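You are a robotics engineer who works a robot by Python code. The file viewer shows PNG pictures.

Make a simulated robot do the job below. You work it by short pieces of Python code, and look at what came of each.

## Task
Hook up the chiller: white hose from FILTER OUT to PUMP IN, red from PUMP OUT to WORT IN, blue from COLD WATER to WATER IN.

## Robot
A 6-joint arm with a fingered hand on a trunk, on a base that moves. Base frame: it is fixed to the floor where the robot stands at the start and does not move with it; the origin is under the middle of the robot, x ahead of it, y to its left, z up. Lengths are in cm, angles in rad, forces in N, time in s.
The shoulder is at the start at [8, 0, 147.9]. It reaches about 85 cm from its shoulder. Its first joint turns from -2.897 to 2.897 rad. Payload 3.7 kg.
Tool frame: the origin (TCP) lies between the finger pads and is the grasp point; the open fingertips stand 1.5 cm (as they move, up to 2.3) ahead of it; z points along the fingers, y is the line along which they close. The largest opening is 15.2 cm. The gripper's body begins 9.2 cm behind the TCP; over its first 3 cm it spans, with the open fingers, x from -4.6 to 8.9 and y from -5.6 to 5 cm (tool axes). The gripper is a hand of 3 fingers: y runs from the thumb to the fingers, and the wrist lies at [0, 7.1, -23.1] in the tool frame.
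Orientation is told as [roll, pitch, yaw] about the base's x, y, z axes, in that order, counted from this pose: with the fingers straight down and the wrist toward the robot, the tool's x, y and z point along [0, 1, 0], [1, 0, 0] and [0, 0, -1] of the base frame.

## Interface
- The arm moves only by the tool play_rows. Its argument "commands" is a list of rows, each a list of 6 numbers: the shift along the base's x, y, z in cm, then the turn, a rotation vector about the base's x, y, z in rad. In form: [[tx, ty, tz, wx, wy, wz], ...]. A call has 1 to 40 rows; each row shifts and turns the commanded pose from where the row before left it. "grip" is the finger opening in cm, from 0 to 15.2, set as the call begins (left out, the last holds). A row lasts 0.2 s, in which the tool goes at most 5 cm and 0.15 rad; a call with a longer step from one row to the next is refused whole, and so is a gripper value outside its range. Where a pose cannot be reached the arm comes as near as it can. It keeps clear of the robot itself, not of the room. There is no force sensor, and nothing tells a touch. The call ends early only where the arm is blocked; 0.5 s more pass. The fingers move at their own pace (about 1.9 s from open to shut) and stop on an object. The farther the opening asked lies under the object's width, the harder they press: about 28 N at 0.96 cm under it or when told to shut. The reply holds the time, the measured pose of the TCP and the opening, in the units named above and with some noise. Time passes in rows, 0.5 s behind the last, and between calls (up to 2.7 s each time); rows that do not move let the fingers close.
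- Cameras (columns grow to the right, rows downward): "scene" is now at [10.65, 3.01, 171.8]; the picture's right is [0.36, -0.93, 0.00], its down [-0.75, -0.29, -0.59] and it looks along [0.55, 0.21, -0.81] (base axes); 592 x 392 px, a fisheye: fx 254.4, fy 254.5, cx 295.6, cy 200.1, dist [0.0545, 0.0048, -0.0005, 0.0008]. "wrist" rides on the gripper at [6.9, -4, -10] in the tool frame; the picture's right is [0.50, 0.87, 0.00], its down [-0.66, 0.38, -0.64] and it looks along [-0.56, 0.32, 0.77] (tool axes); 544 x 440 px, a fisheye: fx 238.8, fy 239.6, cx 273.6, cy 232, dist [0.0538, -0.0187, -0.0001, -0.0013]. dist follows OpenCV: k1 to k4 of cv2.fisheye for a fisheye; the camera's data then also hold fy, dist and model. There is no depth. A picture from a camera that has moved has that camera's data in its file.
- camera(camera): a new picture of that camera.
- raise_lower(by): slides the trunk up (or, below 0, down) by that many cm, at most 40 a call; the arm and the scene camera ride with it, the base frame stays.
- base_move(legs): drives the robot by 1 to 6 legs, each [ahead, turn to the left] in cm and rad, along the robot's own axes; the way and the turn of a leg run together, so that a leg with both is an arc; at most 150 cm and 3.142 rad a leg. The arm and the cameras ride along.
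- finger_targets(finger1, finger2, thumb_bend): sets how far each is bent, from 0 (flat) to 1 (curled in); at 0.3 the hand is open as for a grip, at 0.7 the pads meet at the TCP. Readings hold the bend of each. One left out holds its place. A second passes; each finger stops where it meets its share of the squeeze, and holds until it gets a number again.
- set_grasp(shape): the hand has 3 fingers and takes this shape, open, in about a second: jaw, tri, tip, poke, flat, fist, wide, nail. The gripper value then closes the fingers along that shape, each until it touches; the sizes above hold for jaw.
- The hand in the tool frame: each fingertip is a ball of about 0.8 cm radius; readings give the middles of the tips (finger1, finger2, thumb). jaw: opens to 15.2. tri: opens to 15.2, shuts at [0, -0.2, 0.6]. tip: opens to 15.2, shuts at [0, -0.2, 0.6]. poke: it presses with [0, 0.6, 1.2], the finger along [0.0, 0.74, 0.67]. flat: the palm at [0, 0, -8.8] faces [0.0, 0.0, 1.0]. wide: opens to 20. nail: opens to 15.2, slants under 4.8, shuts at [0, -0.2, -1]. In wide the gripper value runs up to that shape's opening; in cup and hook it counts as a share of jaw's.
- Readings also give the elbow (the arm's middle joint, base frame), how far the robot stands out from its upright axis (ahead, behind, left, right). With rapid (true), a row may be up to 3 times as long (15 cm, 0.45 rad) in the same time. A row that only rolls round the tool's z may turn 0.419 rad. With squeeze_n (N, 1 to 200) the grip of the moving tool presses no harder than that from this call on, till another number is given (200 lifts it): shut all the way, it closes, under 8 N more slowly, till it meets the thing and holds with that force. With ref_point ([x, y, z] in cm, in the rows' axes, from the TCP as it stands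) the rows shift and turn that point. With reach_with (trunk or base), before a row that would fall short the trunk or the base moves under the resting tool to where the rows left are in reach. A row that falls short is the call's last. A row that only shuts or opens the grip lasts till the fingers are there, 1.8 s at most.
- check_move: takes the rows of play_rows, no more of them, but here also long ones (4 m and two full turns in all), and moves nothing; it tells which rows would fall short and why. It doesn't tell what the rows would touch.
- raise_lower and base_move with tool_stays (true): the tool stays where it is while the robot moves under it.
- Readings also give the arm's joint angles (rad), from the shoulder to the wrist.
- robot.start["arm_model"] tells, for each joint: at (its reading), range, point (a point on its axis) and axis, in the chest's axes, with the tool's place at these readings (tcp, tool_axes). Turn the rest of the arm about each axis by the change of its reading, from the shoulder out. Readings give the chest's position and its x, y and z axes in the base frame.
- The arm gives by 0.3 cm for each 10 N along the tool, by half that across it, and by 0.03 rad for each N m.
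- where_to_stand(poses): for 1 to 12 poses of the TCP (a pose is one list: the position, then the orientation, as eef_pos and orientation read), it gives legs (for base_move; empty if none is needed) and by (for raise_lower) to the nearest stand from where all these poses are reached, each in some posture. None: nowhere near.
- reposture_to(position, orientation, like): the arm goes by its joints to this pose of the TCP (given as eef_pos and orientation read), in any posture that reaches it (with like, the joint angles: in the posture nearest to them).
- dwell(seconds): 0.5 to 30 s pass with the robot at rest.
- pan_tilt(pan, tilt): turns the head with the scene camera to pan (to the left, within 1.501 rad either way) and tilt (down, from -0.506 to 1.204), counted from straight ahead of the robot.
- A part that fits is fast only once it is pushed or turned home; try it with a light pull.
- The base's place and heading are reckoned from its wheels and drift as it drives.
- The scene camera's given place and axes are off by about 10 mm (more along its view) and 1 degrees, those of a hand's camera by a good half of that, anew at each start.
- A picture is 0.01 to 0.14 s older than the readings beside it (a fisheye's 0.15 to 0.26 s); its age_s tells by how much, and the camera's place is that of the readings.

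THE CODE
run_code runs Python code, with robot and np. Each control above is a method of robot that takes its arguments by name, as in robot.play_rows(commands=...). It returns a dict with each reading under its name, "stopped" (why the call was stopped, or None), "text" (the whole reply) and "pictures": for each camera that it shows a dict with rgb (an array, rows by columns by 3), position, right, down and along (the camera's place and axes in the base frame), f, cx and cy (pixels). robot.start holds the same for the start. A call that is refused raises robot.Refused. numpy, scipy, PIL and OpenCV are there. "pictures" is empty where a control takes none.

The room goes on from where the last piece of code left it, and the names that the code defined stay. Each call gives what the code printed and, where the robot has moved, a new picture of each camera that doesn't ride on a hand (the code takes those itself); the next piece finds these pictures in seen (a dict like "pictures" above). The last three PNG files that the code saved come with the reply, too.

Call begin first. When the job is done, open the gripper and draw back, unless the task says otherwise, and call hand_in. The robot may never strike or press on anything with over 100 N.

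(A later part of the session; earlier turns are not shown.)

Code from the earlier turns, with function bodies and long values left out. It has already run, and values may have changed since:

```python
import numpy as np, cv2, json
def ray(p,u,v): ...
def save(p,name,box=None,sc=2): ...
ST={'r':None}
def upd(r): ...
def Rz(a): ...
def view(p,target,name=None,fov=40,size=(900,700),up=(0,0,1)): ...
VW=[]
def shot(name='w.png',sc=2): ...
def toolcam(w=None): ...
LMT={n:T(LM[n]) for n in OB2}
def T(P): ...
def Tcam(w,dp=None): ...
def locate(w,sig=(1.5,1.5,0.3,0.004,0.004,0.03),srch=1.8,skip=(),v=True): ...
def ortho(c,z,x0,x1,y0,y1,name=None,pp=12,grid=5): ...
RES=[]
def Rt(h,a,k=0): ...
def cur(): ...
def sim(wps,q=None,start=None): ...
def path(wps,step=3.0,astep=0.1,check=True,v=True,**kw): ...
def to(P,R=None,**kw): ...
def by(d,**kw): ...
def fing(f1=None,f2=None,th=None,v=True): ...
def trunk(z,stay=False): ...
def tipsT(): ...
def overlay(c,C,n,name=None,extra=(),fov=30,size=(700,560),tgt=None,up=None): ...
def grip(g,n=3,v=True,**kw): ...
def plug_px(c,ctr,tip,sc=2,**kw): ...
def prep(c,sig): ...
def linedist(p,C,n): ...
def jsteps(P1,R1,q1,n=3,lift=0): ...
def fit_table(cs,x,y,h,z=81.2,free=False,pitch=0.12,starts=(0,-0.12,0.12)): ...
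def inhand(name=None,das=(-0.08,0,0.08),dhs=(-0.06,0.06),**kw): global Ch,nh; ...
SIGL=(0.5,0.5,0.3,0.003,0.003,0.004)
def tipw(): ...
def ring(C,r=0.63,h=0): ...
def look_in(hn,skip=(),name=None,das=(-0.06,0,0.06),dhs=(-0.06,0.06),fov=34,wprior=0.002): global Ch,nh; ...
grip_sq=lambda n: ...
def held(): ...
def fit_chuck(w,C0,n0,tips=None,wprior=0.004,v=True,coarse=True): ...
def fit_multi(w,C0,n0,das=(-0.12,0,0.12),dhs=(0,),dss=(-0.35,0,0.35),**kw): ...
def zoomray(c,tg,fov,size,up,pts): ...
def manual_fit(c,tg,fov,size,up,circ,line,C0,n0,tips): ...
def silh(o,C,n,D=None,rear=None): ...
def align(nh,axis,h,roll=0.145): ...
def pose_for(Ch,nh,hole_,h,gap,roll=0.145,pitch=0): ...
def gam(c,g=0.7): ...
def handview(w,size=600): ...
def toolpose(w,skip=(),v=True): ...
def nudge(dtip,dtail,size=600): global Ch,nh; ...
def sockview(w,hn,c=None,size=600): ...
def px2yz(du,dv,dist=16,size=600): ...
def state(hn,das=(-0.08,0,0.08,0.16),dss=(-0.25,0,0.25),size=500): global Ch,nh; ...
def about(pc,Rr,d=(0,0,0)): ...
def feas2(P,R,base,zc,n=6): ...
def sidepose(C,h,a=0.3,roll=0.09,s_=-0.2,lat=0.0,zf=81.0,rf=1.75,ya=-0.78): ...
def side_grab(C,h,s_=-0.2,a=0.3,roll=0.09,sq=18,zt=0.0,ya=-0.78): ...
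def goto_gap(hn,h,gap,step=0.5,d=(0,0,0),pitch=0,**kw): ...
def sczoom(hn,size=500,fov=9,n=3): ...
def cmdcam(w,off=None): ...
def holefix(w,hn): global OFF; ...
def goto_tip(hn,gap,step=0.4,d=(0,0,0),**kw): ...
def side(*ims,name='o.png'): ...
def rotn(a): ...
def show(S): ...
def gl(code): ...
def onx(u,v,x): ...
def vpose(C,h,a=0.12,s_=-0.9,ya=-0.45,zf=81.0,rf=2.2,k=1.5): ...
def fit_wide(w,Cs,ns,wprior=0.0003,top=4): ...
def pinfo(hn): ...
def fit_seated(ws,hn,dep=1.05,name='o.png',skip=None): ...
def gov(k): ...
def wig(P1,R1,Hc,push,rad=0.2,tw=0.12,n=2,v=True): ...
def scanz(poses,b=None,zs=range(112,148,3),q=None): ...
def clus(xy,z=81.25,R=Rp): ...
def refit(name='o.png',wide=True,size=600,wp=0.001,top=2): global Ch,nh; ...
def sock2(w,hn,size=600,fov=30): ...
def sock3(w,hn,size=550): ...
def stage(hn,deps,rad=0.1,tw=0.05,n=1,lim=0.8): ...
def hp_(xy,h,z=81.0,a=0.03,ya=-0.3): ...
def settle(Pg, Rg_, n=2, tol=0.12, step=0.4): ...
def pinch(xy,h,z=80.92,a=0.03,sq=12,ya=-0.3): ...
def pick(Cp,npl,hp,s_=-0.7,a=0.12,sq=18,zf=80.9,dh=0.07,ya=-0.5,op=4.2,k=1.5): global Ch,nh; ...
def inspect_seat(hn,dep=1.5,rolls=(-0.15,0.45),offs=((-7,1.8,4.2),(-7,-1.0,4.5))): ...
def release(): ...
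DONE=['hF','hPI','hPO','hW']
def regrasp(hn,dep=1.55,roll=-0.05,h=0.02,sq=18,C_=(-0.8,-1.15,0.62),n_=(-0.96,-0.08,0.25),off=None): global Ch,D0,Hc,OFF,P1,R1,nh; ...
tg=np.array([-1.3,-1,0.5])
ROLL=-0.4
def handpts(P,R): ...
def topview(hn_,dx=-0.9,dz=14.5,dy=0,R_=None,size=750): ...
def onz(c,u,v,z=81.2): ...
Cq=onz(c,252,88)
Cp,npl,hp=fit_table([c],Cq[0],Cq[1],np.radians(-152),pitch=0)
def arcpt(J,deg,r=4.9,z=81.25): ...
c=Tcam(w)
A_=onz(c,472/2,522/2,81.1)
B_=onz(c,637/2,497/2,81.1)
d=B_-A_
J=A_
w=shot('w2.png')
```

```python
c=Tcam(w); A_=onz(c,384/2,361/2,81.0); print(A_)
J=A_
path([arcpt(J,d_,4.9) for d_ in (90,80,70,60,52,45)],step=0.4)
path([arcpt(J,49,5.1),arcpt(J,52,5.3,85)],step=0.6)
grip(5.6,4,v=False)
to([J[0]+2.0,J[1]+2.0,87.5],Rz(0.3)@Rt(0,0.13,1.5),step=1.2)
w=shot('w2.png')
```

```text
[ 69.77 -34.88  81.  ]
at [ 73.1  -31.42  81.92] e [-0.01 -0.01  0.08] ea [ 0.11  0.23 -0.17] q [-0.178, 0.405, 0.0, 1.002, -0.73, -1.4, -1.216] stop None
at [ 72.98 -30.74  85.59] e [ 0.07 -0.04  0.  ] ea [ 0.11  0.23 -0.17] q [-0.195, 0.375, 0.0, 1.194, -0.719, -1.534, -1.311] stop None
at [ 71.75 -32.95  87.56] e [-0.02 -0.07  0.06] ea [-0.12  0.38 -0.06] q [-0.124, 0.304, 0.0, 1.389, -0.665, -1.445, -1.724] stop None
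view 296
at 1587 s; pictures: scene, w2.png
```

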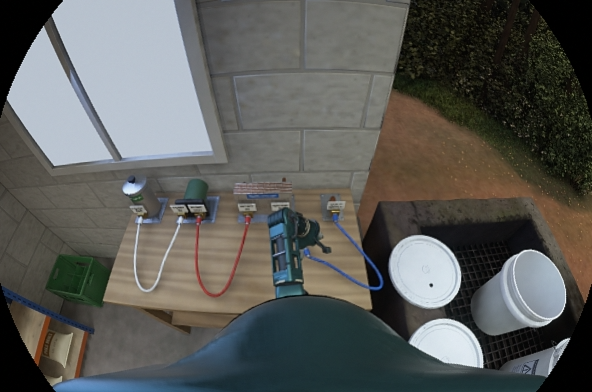

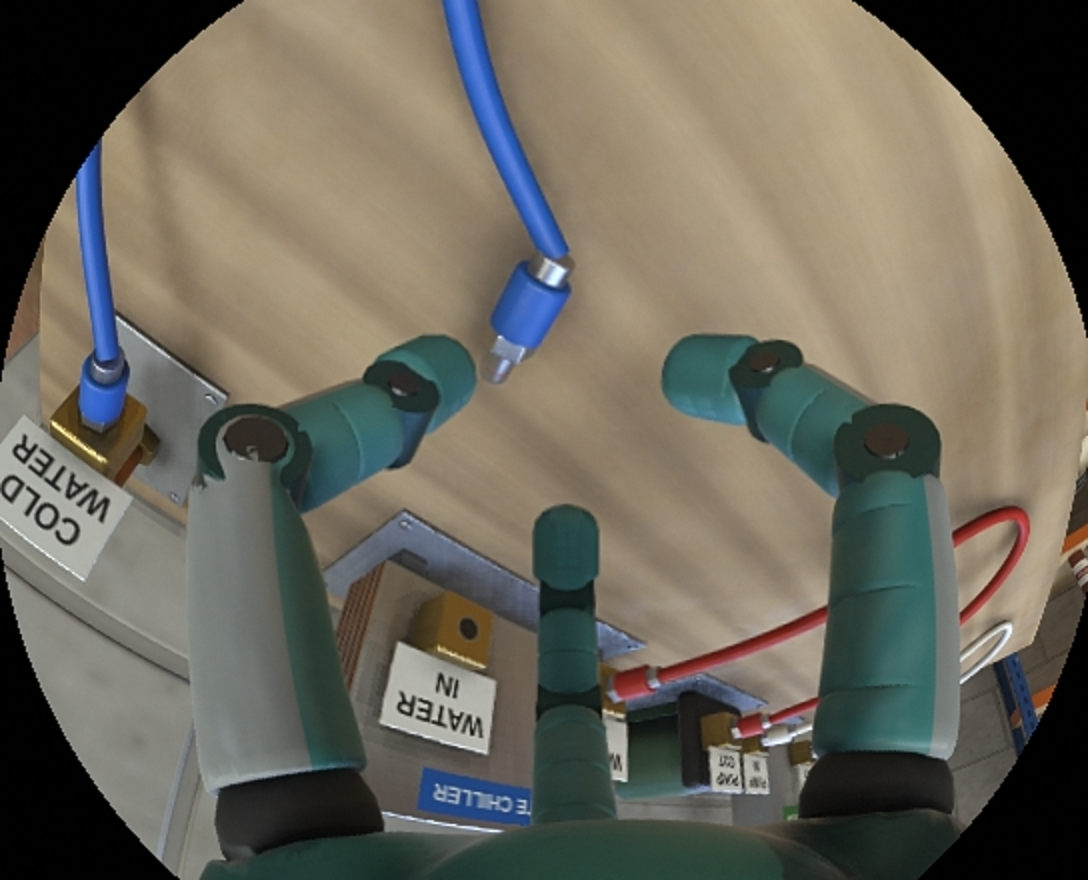

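```python
c=Tcam(w); Cp,npl,hp=plug_px(c,(531,305),(494,380),pitch=0)
im1=overlay(gam(c),Cp,npl,None,fov=36,size=(600,600))
fing(0.675,0.675)
Pg,Rg_=sidepose(Cp,hp,a=0.13,roll=0.05,s_=-0.3,lat=0.45,zf=84.6); to(Pg,Rg_,step=1.0); r=upd(robot.dwell(seconds=0.5)); print(r['fingertips'])
w=shot('w2.png'); c2=Tcam(w)
Cp2,npl2,hp2=fit_table([c2],Cp[0],Cp[1],hp,pitch=0)
Cp,npl,hp=fit_table([c,c2],Cp2[0],Cp2[1],hp2,pitch=0)
side(im1,overlay(gam(c2),Cp,npl,None,fov=36,size=(600,600)))
```

```text
plug [ 72.23 -34.56  81.2 ] h 20.9 pitch 0.0 score 0.441
bend [0.59, 0.59, 0.56] tips [[2.53, 1.39, 0.88], [-2.51, 1.36, 0.84], [-0.16, -3.64, 0.6]]
at [ 71.53 -33.51  85.52] e [0.07 0.06 0.22] ea [-0.27 -0.1  -0.16] q [-0.072, 0.291, 0.0, 1.333, -0.599, -1.33, -1.78] stop None
[[1.29, 0.62, 0.72], [-1.19, 0.7, 0.6], [-0.16, -3.64, 0.6]]
view 297
plug [ 72.19 -34.63  81.2 ] h 19.0 pitch 0.0 score 0.441
plug [ 72.22 -34.6   81.2 ] h 19.8 pitch 0.0 score 0.434
at 1591 s; pictures: scene, w2.png, o.png
```

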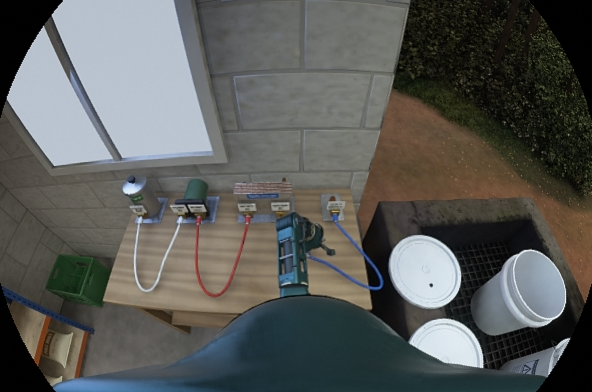

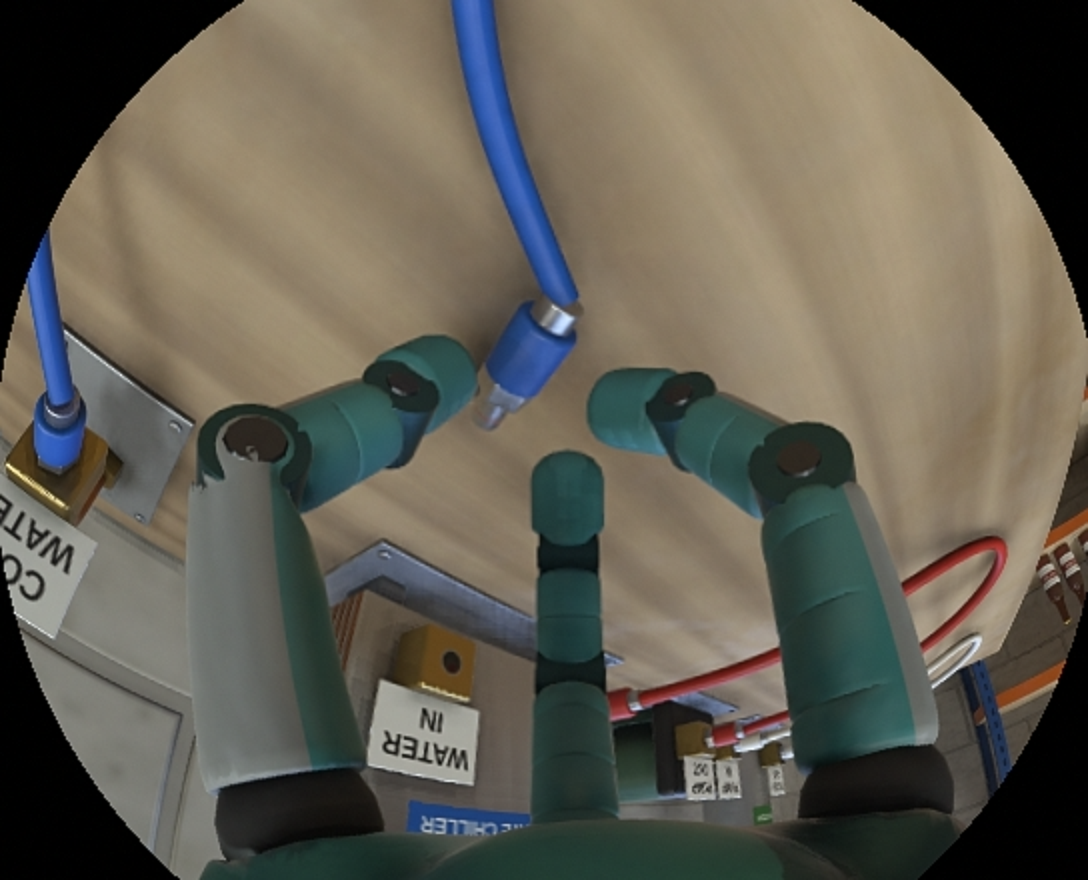

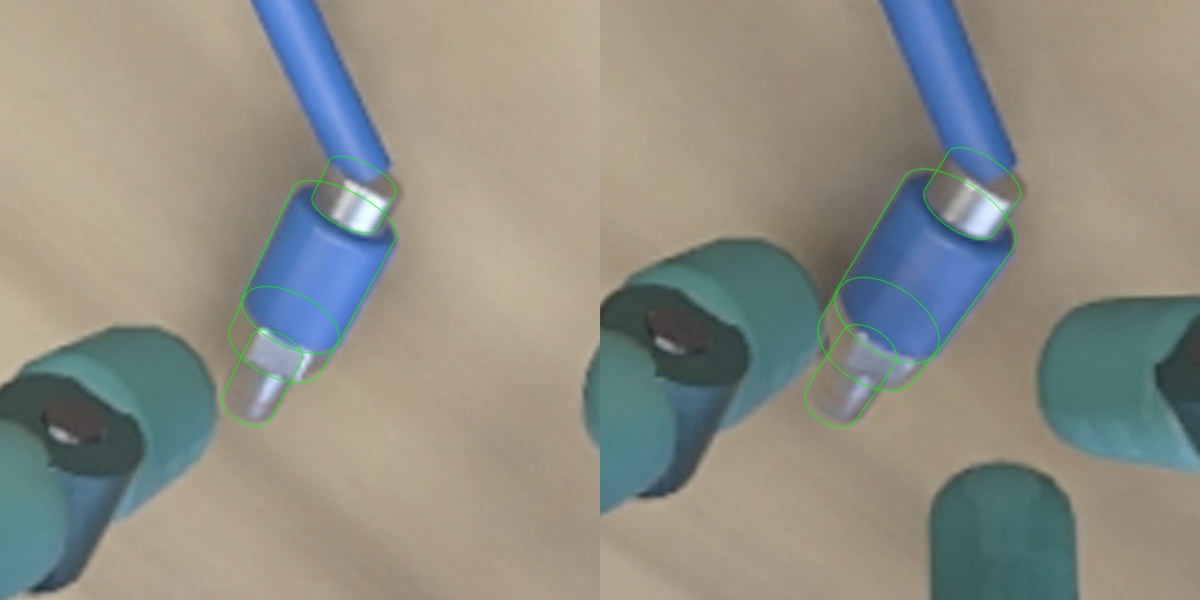

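```python
Ch,nh=side_grab(Cp,hp,s_=-0.3,a=0.13,roll=0.05,sq=18); print(Ch,nh)
by([0,0,1.3],step=0.5)
w=shot('w.png'); r=upd(robot.dwell(seconds=0.5)); print(r['fingertips'],held())
tc=toolcam(w)
im=view(gam(tc),tg,'o.png',fov=30,size=(900,900),up=-tc['down'])
```

```text
bend [0.67, 0.67, 0.57] tips [[1.14, 0.71, 0.68], [-1.19, 0.7, 0.6], [-0.05, -3.4, 0.67]]
at [ 71.63 -34.06  81.95] e [ 0.03 -0.09  0.45] ea [-0.66  0.13 -0.27] q [-0.066, 0.323, 0.0, 1.154, -0.635, -1.22, -1.677] stop None
[[ 70.4  -33.72  81.16]
 [ 72.58 -32.97  81.53]
 [ 72.89 -37.2   81.16]]
bend [0.71, 0.71, 0.59] tips [[0.58, 0.44, 0.5], [-0.5, 0.3, 0.5], [-0.11, -2.73, 0.55]] 2.17
[[ 71.11 -33.79  81.16]
 [ 72.17 -33.56  81.29]
 [ 72.83 -36.54  81.07]]
[-0.19 -0.7   0.51] [-1.    0.    0.05]
at [ 71.55 -33.85  82.75] e [-0.05  0.13 -0.05] ea [-0.15  0.43 -0.2 ] q [-0.063, 0.311, 0.0, 1.211, -0.616, -1.257, -1.71] stop None
view 298
[[0.58, 0.44, 0.5], [-0.5, 0.3, 0.5], [-0.04, -2.97, 0.64]] True
at 1599 s; pictures: scene, w.png, o.png
```

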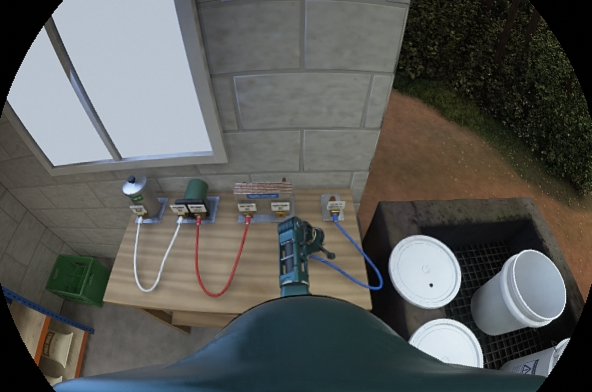

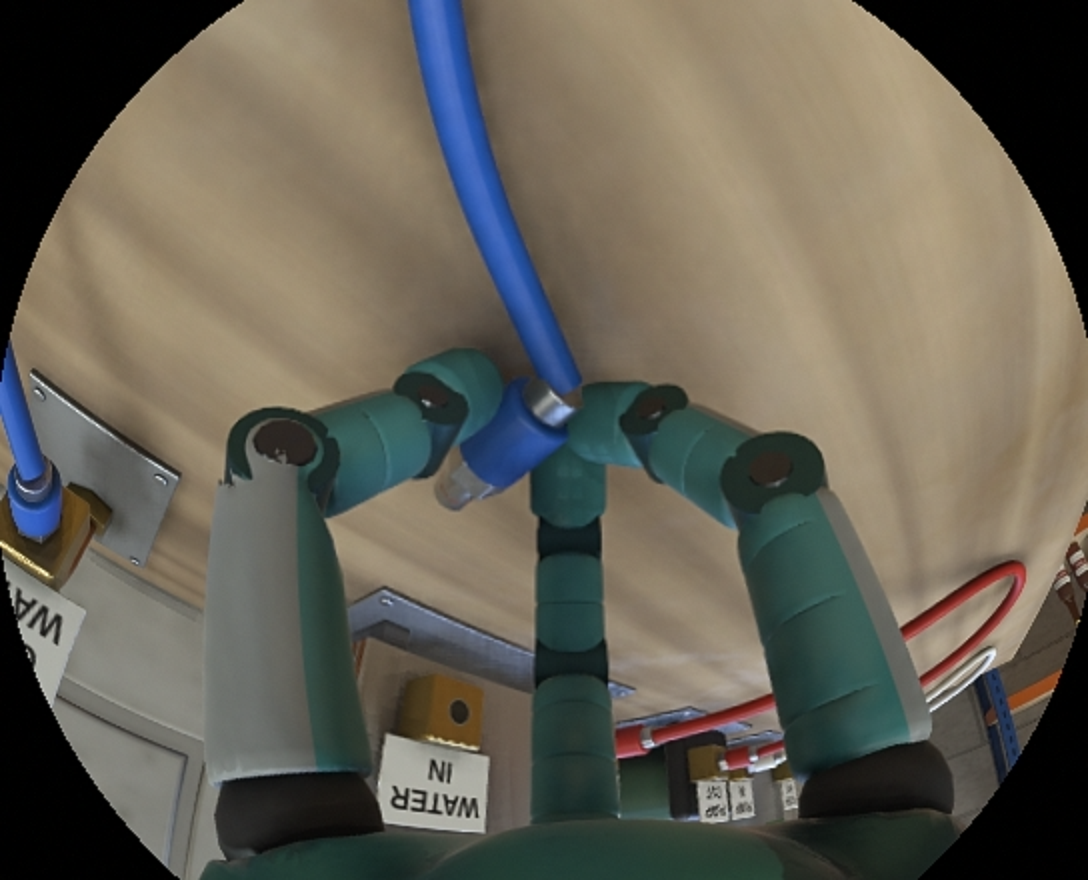

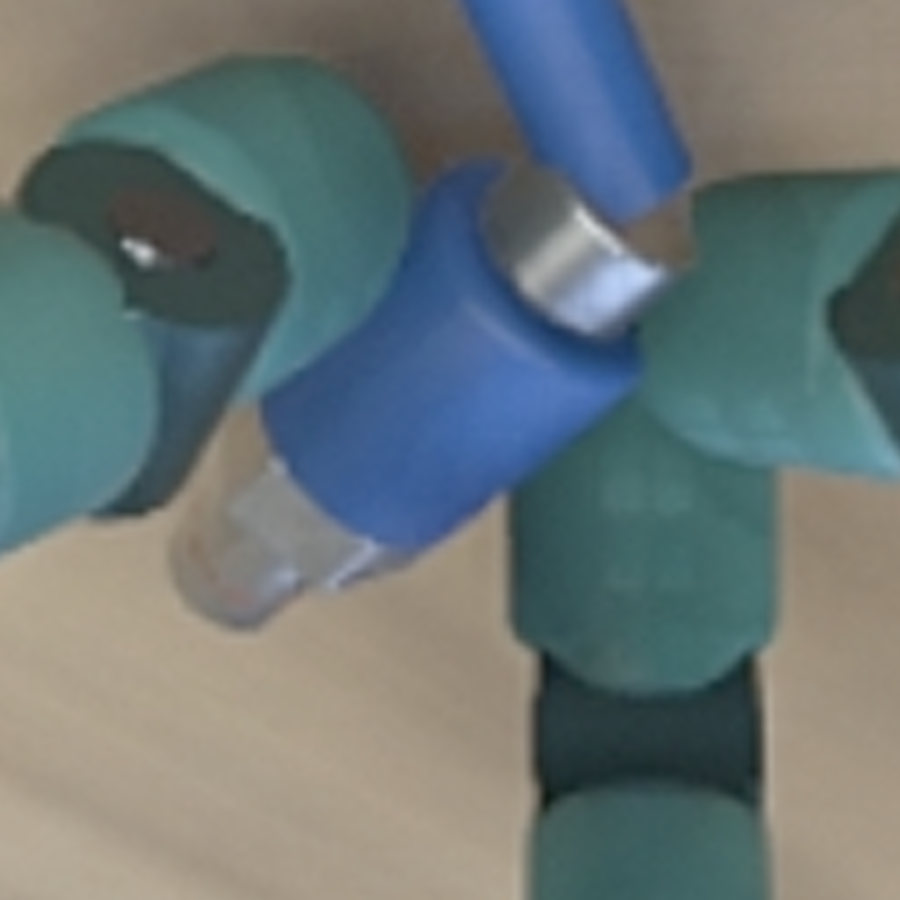

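```python
tips=ST['r']['fingertips']
circ=[(1.24,1.0,[(263,415),(282,465),(325,513),(375,542),(415,548)]),(-1.24,0.635,[(484,225),(503,270),(545,312),(595,336),(620,332)]),(-2.0,0.55,[(582,207),(605,233),(635,255),(665,268)]),(3.5,0.5,[(172,555),(185,597),(220,625),(258,625)])]
line=[(1.0,[(425,195),(620,405),(550,460),(470,520)])]
Ch,nh=manual_fit(tc,tg,30,(900,900),-tc['down'],circ,line,np.array([-0.4,-1.3,0.5]),np.array([-0.99,-0.15,0.05]),tips)
im=overlay(gam(tc),Ch,nh,'o.png',fov=30,size=(900,900),tgt=tg)
hn='hWA'
poses=[pose_for(Ch,nh,LMT[hn],0.013,g,roll=ROLL) for g in (2.5,-2.3)]
print(poses[0][0],poses[0][1].round(2))
scanz([cur()]+poses)
```

```text
rms 0.8293042724069897 C [-0.57 -1.32  0.63] n [-0.98 -0.17  0.11] tip [-4.05 -1.93  1.02] d [np.float64(1.53), np.float64(1.58), np.float64(1.72)] [-1.44 -0.36 -0.23]
[-0.37 -0.83 -1.44 -1.23 -0.77  1.17  0.33 -0.85 -0.25  0.56  0.68  0.32  0.07  0.8   1.    0.62  0.57  0.7   1.02  1.56  1.16  0.23  0.13  0.03  1.15]
[ 79.37 -23.64  85.54] [[-0.98 -0.18  0.11]
 [-0.21  0.9  -0.37]
 [-0.04 -0.38 -0.92]]
112   --   | q4 1.20 q6 -1.97 q7 -2.0 | q4 0.81 q6 -1.86 q7 -1.8
115   --   | q4 1.16 q6 -1.94 q7 -1.9 | q4 0.75 q6 -1.82 q7 -1.7
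118 q4 1.89 q6 -1.96 q7 -2.2 | q4 1.11 q6 -1.91 q7 -1.8 | q4 0.66 q6 -1.78 q7 -1.6
121 q4 1.84 q6 -1.88 q7 -2.1 | q4 1.04 q6 -1.87 q7 -1.7 | q4 0.51 q6 -1.72 q7 -1.5
124 q4 1.79 q6 -1.80 q7 -2.1 | q4 0.95 q6 -1.83 q7 -1.6 |   --  
127 q4 1.72 q6 -1.72 q7 -2.0 | q4 0.84 q6 -1.78 q7 -1.5 |   --  
130 q4 1.65 q6 -1.63 q7 -2.0 | q4 0.68 q6 -1.71 q7 -1.4 |   --  
133 q4 1.56 q6 -1.54 q7 -1.9 | q4 0.34 q6 -1.60 q7 -1.2 |   --  
136 q4 1.46 q6 -1.45 q7 -1.8 |   --   |   --  
139 q4 1.35 q6 -1.36 q7 -1.8 |   --   |   --  
142 q4 1.22 q6 -1.26 q7 -1.7 |   --   |   --  
145 q4 1.06 q6 -1.15 q7 -1.6 |   --   |   --
at 1599 s; pictures: o.png
```

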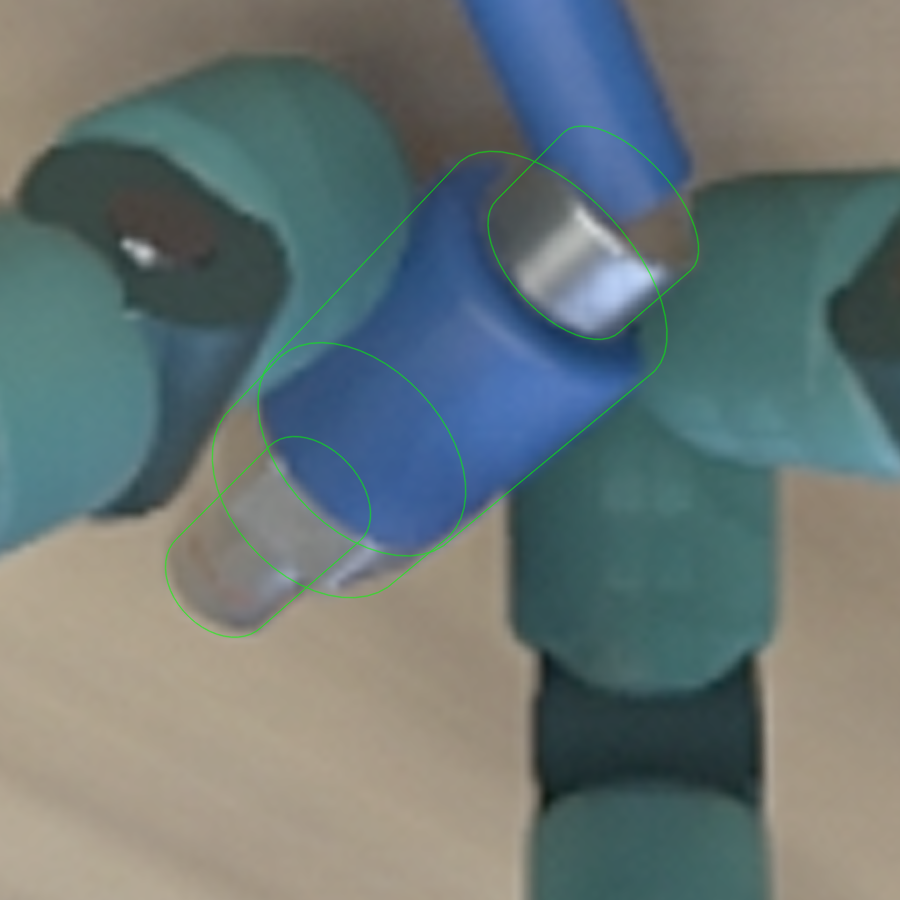

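```python
ROLL=-0.3
P,R=pose_for(Ch,nh,LMT[hn],0.013,2.2,roll=ROLL)
p,R_=cur()
trunk(131,True)
path([(np.array([74,-29,82.9]),R_),(np.array([77.5,-24.5,83.0]),R_)],step=0.8,astep=0.04); print(held())
trunk(120,True)
print(sim([(P-[0.5,0,0.8],R),(P,R),pose_for(Ch,nh,LMT[hn],0.013,-2.4,roll=ROLL)]))
w=shot('w.png'); r=upd(robot.dwell(seconds=0.5)); print(r['fingertips'])
im=overlay(gam(toolcam(w)),Ch,nh,'o.png',fov=30,size=(700,700),tgt=tg)
```

```text
chest [26.28, -25.86, 131.25] None [ 71.57 -33.85  82.8 ]
at [ 77.56 -24.5   83.04] e [ 0.06 -0.    0.04] ea [-0.15  0.43 -0.2 ] q [-0.26, 0.545, 0.0, 1.244, -0.634, -1.588, -1.709] stop None
True
chest [26.33, -25.77, 119.64] None [ 77.52 -24.65  83.08]
(array([-0.39,  0.99,  0.  ,  0.78, -1.02, -1.78, -1.61]), {'maxstep': 0.22, 'err': 0.0, 'margin': 0.1})
view 299
[[0.53, 0.42, 0.55], [-0.5, 0.3, 0.5], [-0.04, -2.72, 0.63]]
at 1608 s; pictures: scene, w.png, o.png
```

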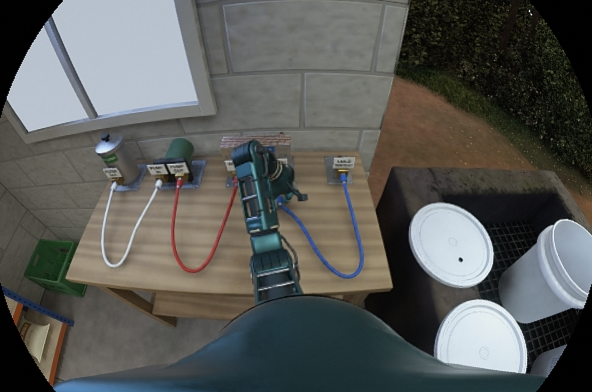

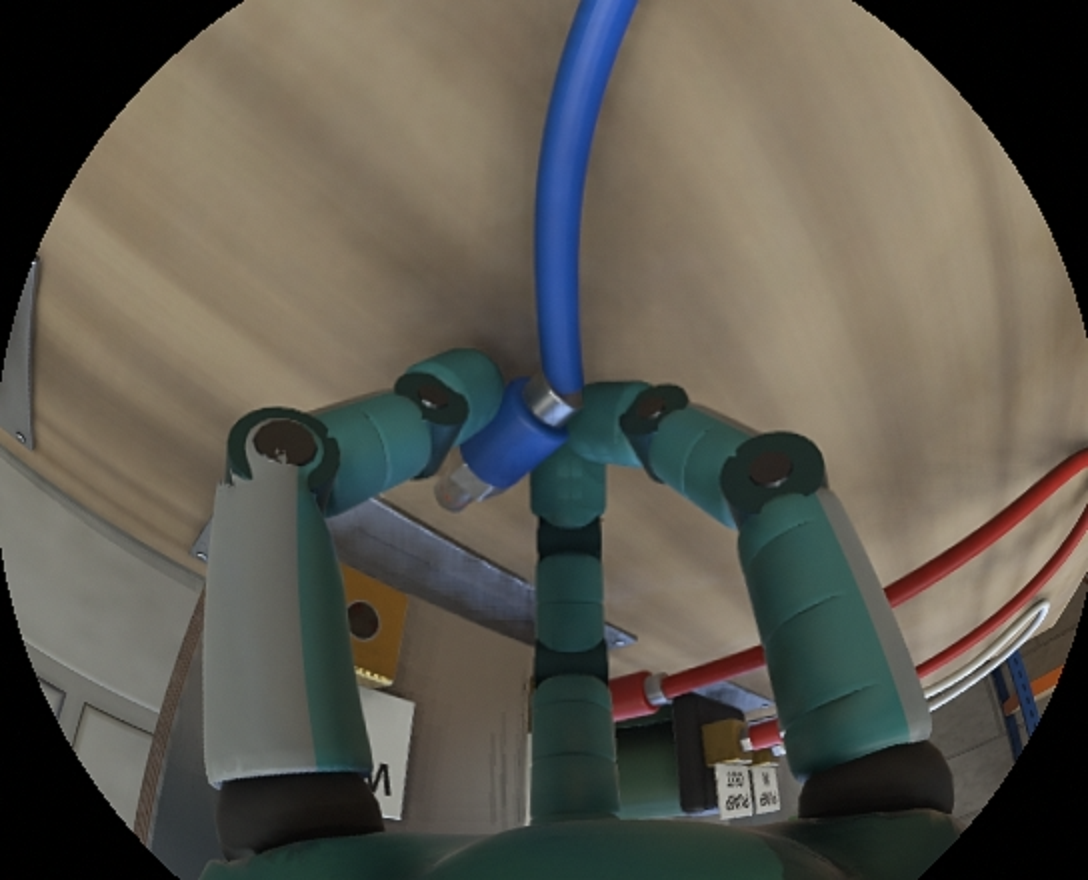

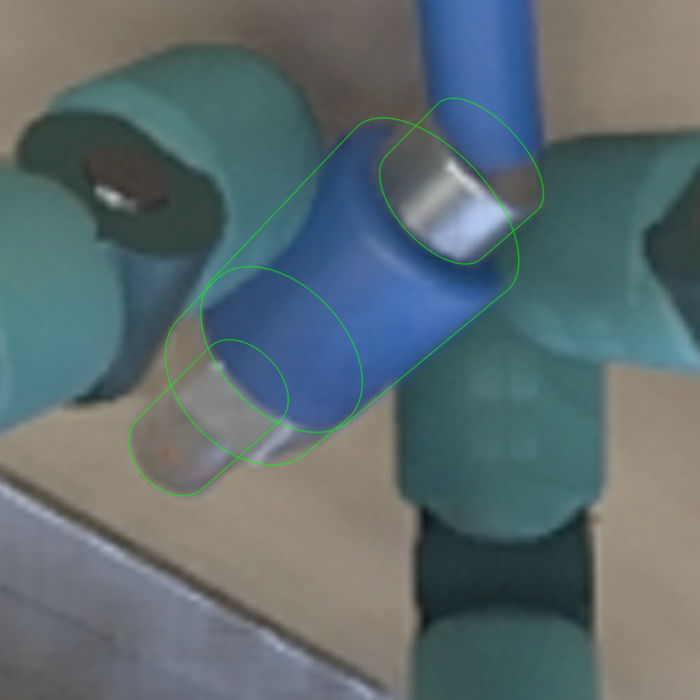

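```python
path([(P-[0.5,0,0.8],R),(P,R)],step=0.6,astep=0.04)
OFF=RES[-1][:3].copy()
w=shot(None); holefix(w,hn); pinfo(hn)
c_,f_=locate(w,sig=SIGL,srch=0.8,skip=DONE); print('OFF by locate',c_['position']-cur()[1]@toolcam(w)['position']-cur()[0])
im1=sock2(w,hn,size=700)
goto_gap(hn,0.013,1.1,pitch=0.01)
w=shot(None); holefix(w,hn); pinfo(hn)
c_,f_=locate(w,sig=SIGL,srch=0.8,skip=DONE); print('OFF by locate',c_['position']-cur()[1]@toolcam(w)['position']-cur()[0])
side(im1,sock3(w,hn,size=700)); save(w,'w.png')
```

```text
at [ 79.78 -23.65  85.75] e [ 0.11 -0.    0.08] ea [-0.02  0.22 -0.28] q [-0.415, 0.813, 0.0, 1.154, -1.07, -1.902, -1.775] stop None
view 300
hole dia 1.26 seen at [0.   0.15 0.21]
OFF [ 0.11 -0.15 -0.13]
tip-hole [-2.09 -0.18 -0.13] yaw 0.7 pitch 0.0
locate: too few ['W1']
OFF by locate [ 0.2  -0.01  0.16]
at [ 80.78 -23.57  85.89] e [ 0.11 -0.08  0.13] ea [-0.02  0.39 -0.1 ] q [-0.412, 0.85, 0.0, 1.086, -1.061, -1.88, -1.742] stop None
view 301
hole dia 1.15 seen at [ 0.   -0.05 -0.03]
OFF [ 0.11 -0.1  -0.1 ]
tip-hole [-1.1   0.03  0.03] yaw 0.7 pitch 0.6
locate n 3 rms 0.27 shift [-0.05  0.02 -0.08] deg [-0.17  0.1  -0.57]
OFF by locate [0.11 0.07 0.11]
at 1612 s; pictures: scene, o.png, w.png
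```

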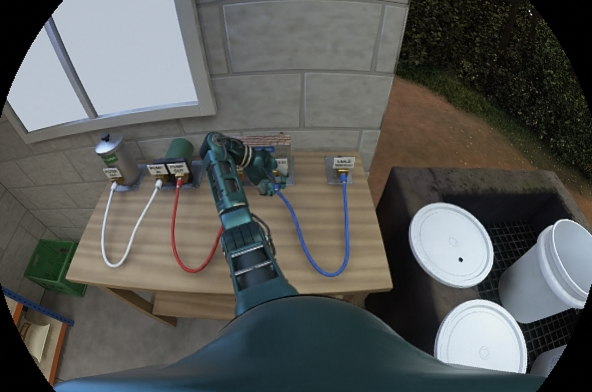

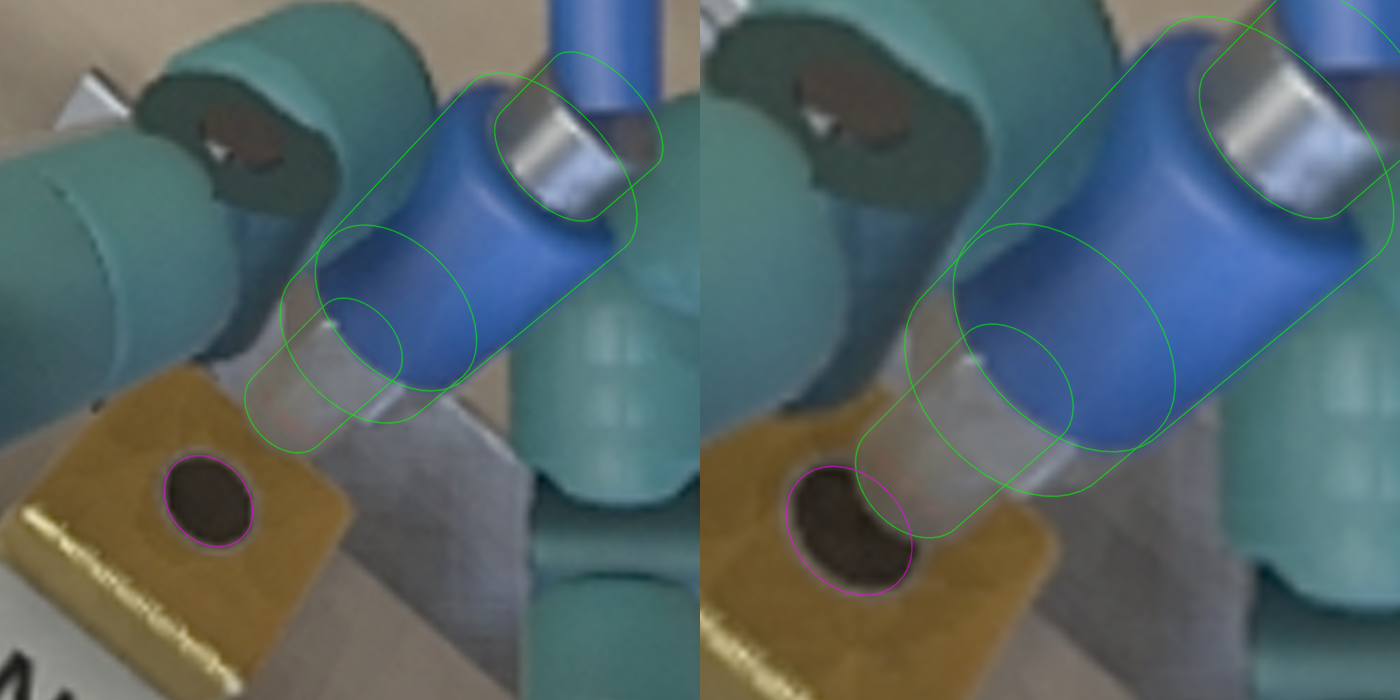

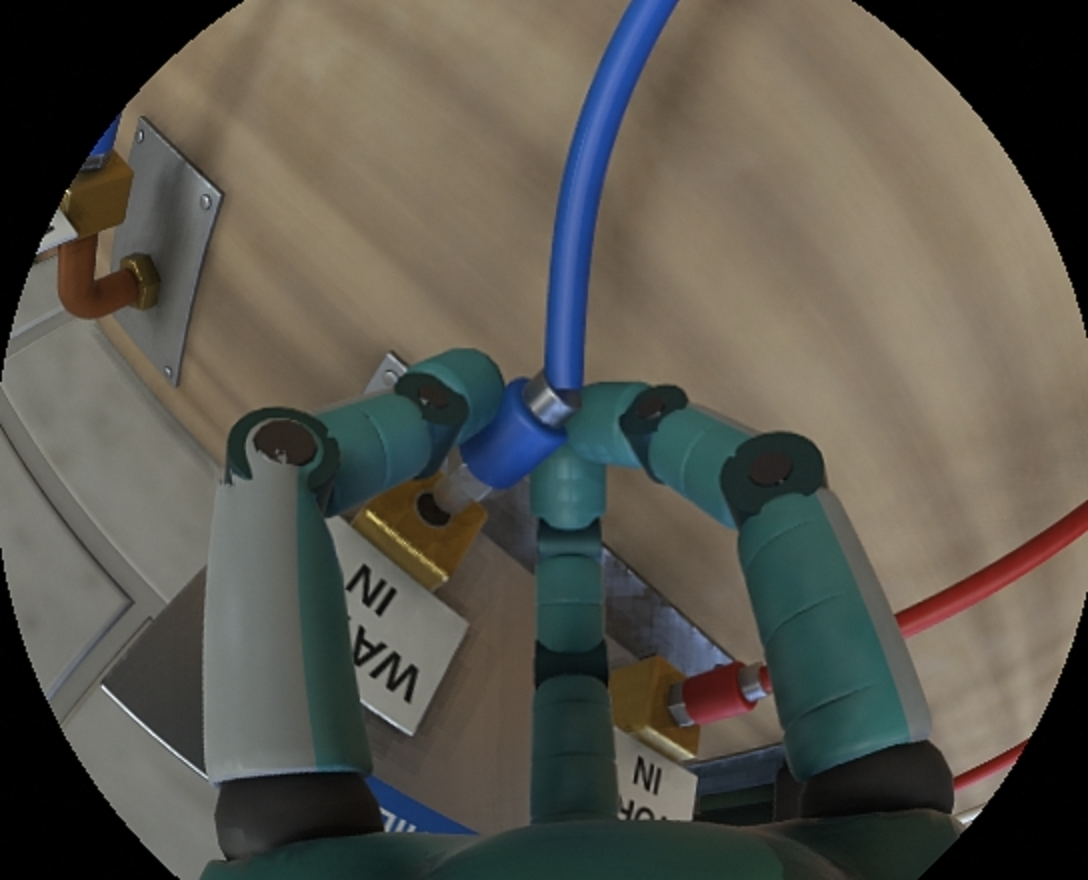

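```python
OFF=np.array([0.08,-0.1,-0.06])
goto_tip(hn,0.25)
P1,R1=cur(); Hc=LMT[hn]-OFF; D0=-0.25
w=shot(None); im0=sock3(w,hn,size=520)
to(P1+[0.3,0,0],R1,step=0.2)
w=shot(None); im1=sock3(w,hn,size=520)
side(im0,im1)
```

```text
at [ 81.55 -23.67  85.86] e [ 0.01 -0.15  0.17] ea [-0.02  0.39 -0.1 ] q [-0.405, 0.873, 0.0, 1.028, -1.051, -1.857, -1.714] stop None
view 302
at [ 81.8  -23.57  85.86] e [-0.04 -0.05  0.17] ea [-0.02  0.39 -0.1 ] q [-0.405, 0.885, 0.0, 1.002, -1.047, -1.85, -1.703] stop None
view 303
at 1615 s; pictures: scene, o.png
```

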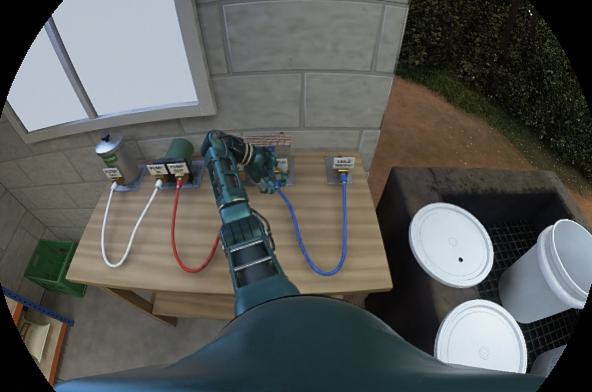

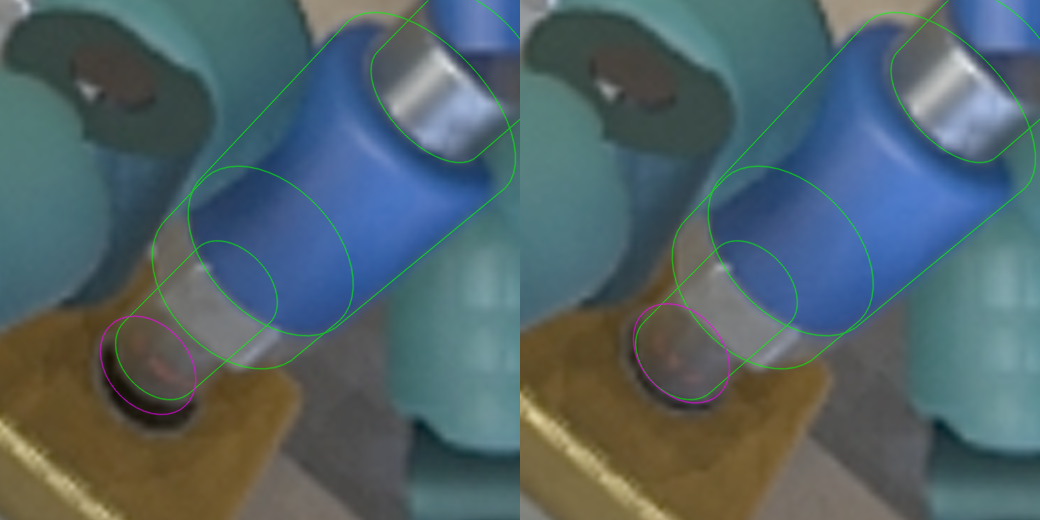

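```python
wig(P1,R1,Hc,0.42,rad=0.1,tw=0,n=1)
w=shot(None); im0=sock3(w,hn,size=520); r=upd(robot.dwell(seconds=0.5)); print(T(ST['p'])-cur()[0], r['fingertips'])
side(im0)
```

```text
at [ 81.89 -23.63  85.78] e [-0.07 -0.11  0.09] ea [-0.02  0.39 -0.1 ] q [-0.403, 0.89, 0.0, 0.993, -1.045, -1.847, -1.7] stop None
view 304
[-0.05 -0.12  0.09] [[0.6, 0.4, 0.47], [-0.56, 0.33, 0.52], [-0.04, -2.72, 0.63]]
at 1618 s; pictures: scene, o.png
```

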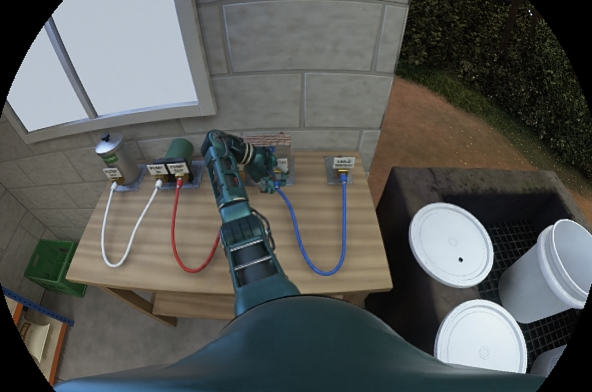

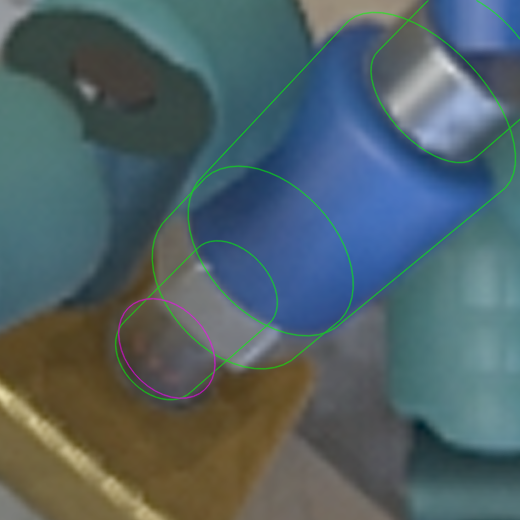

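```python
OFF=np.array([0.0,-0.1,0.1])
stage(hn,(0.45,0.7),rad=0.1,tw=0.03,n=1,lim=0.22)
```

```text
view 305
cmd 0.45 give [ 0.08  0.02 -0.06] -> hand at 0.53 [[0.6, 0.4, 0.47], [-0.56, 0.33, 0.52], [-0.04, -2.72, 0.63]]
view 306
cmd 0.70 give [-0.01  0.02  0.04] -> hand at 0.69 [[0.6, 0.4, 0.47], [-0.48, 0.3, 0.5], [-0.04, -2.72, 0.63]]
at 1624 s; pictures: scene, o.png
```

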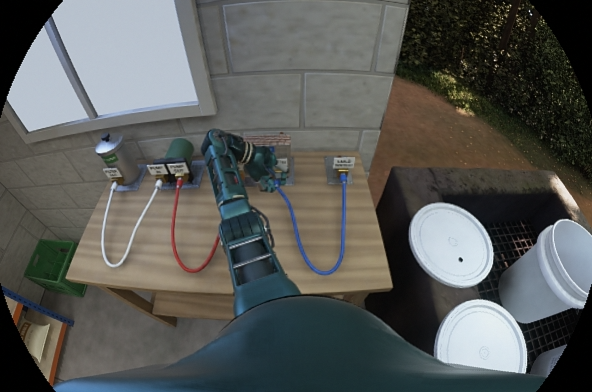

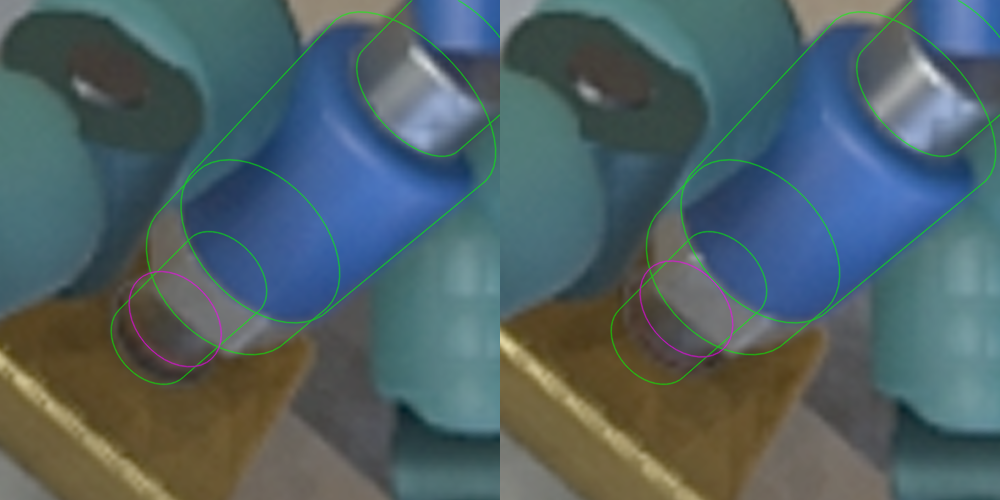

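```python
stage(hn,(1.15,1.55,1.85),rad=0.12,tw=0.06,n=2,lim=0.6); print(RES[-1][:3],np.degrees(RES[-1][3:]))
```

```text
view 307
cmd 1.15 give [ 0.01  0.08 -0.01] -> hand at 1.16 [[0.6, 0.48, 0.5], [-0.48, 0.3, 0.5], [-0.04, -2.72, 0.63]]
view 308
cmd 1.55 give [-0.25  0.14  0.01] -> hand at 1.30 [[0.6, 0.48, 0.5], [-0.48, 0.3, 0.5], [-0.04, -2.72, 0.63]]
view 309
cmd 1.85 give [-0.33  0.02  0.07] -> hand at 1.52 [[0.6, 0.48, 0.5], [-0.48, 0.3, 0.5], [-0.04, -2.72, 0.63]]
[-0.32 -0.08  0.22] [-0.36  0.66 -0.38]
at 1639 s; pictures: scene, o.png
```

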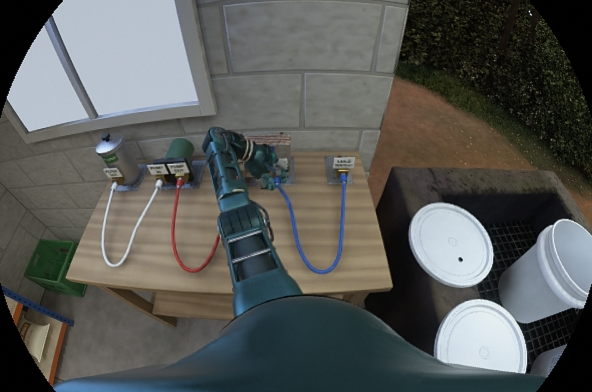

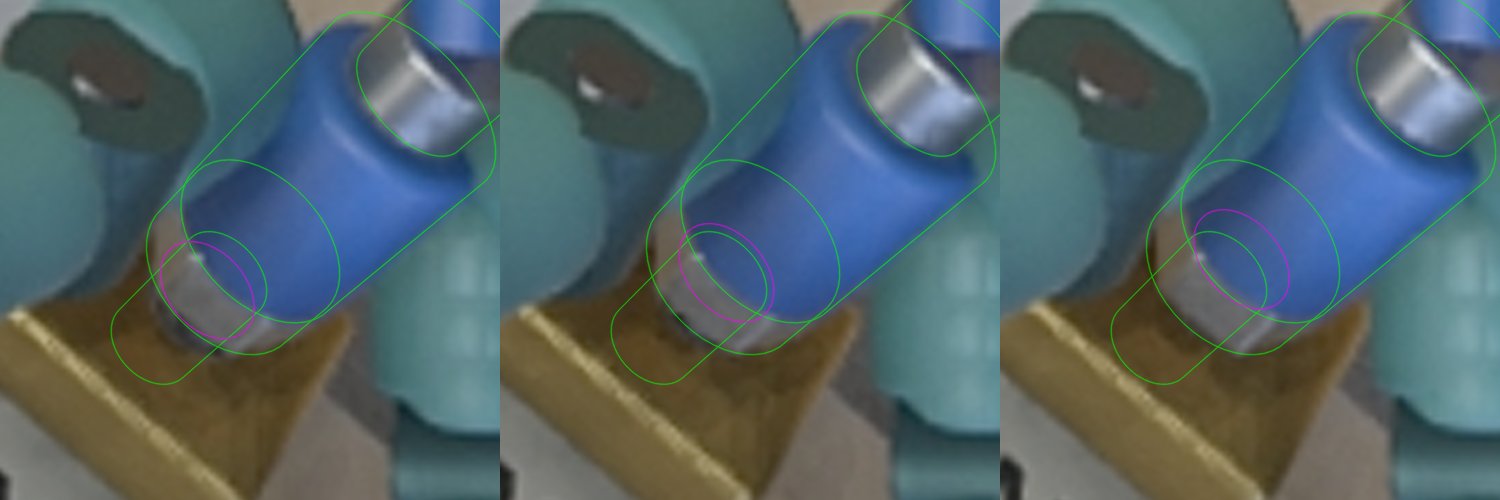

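```python
stage(hn,(2.1,2.3,2.45),rad=0.15,tw=0.07,n=2,lim=0.55); print(RES[-1][:3],np.degrees(RES[-1][3:])); save(VW[-1],'w.png')
```

```text
view 310
cmd 2.10 give [-0.26  0.15  0.02] -> hand at 1.84 [[0.6, 0.48, 0.5], [-0.48, 0.3, 0.5], [-0.04, -2.72, 0.63]]
view 311
cmd 2.30 give [-0.4   0.18 -0.01] -> hand at 1.90 [[0.57, 0.36, 0.61], [-0.48, 0.3, 0.5], [-0.04, -2.72, 0.63]]
view 312
cmd 2.45 give [-0.47  0.22  0.  ] -> hand at 1.98 [[0.69, 0.4, 0.57], [-0.43, 0.28, 0.46], [-0.01, -2.89, 0.6]]
[-0.49  0.03  0.08] [-0.49  0.75 -0.93]
at 1653 s; pictures: scene, o.png, w.png
```

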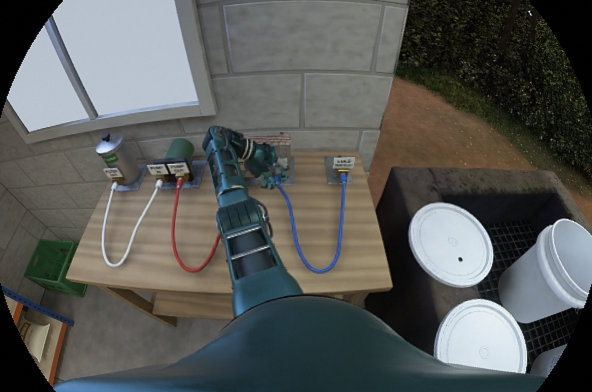

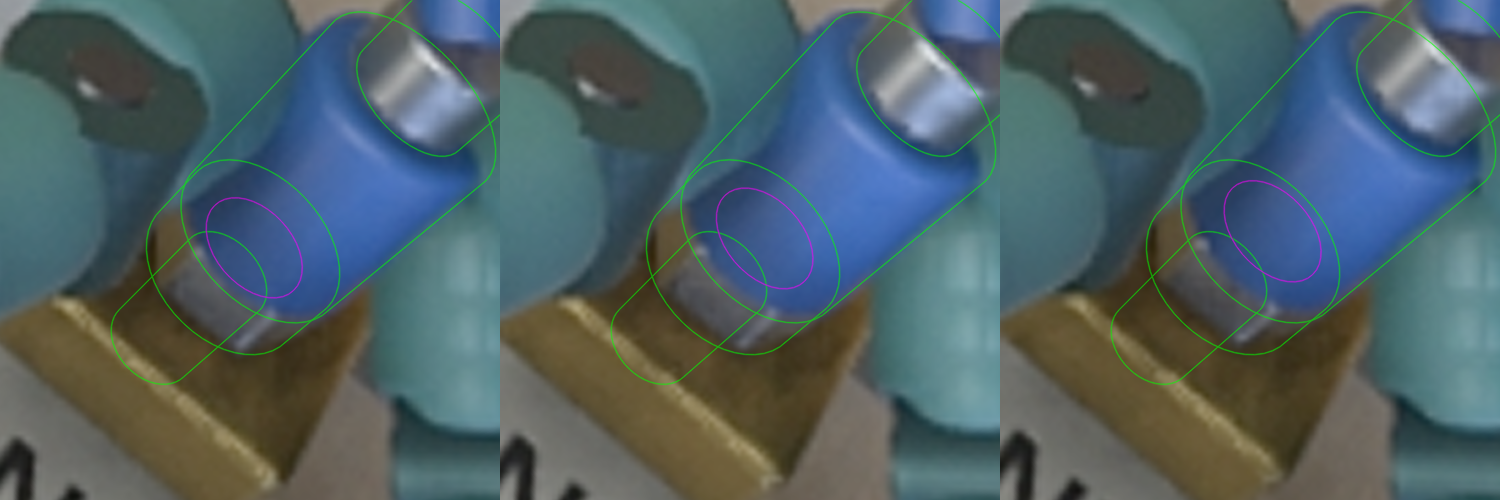

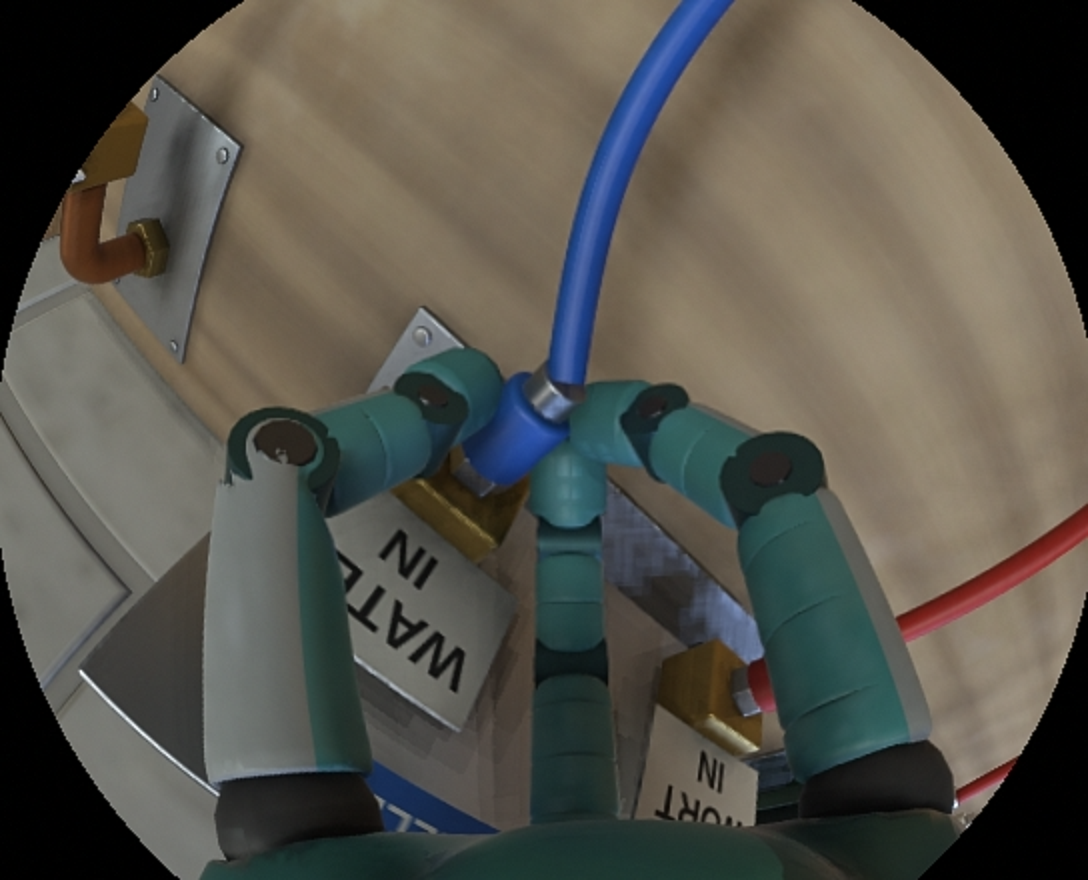

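```python
stage(hn,(1.7,1.45,1.25),rad=0.12,tw=0.06,n=2,lim=0.42); print(RES[-1][:3],np.degrees(RES[-1][3:]))
```

```text
view 313
cmd 1.70 give [0.06 0.04 0.09] -> hand at 1.76 [[0.6, 0.42, 0.51], [-0.51, 0.27, 0.51], [-0.03, -2.78, 0.58]]
view 314
cmd 1.45 give [0.15 0.02 0.06] -> hand at 1.60 [[0.7, 0.34, 0.48], [-0.51, 0.27, 0.51], [-0.03, -2.78, 0.58]]
view 315
cmd 1.25 give [0.22 0.09 0.11] -> hand at 1.47 [[0.7, 0.34, 0.48], [-0.51, 0.27, 0.51], [-0.03, -2.78, 0.58]]
[ 0.26 -0.06  0.16] [-0.13  0.04  0.11]
at 1667 s; pictures: scene, o.png
```

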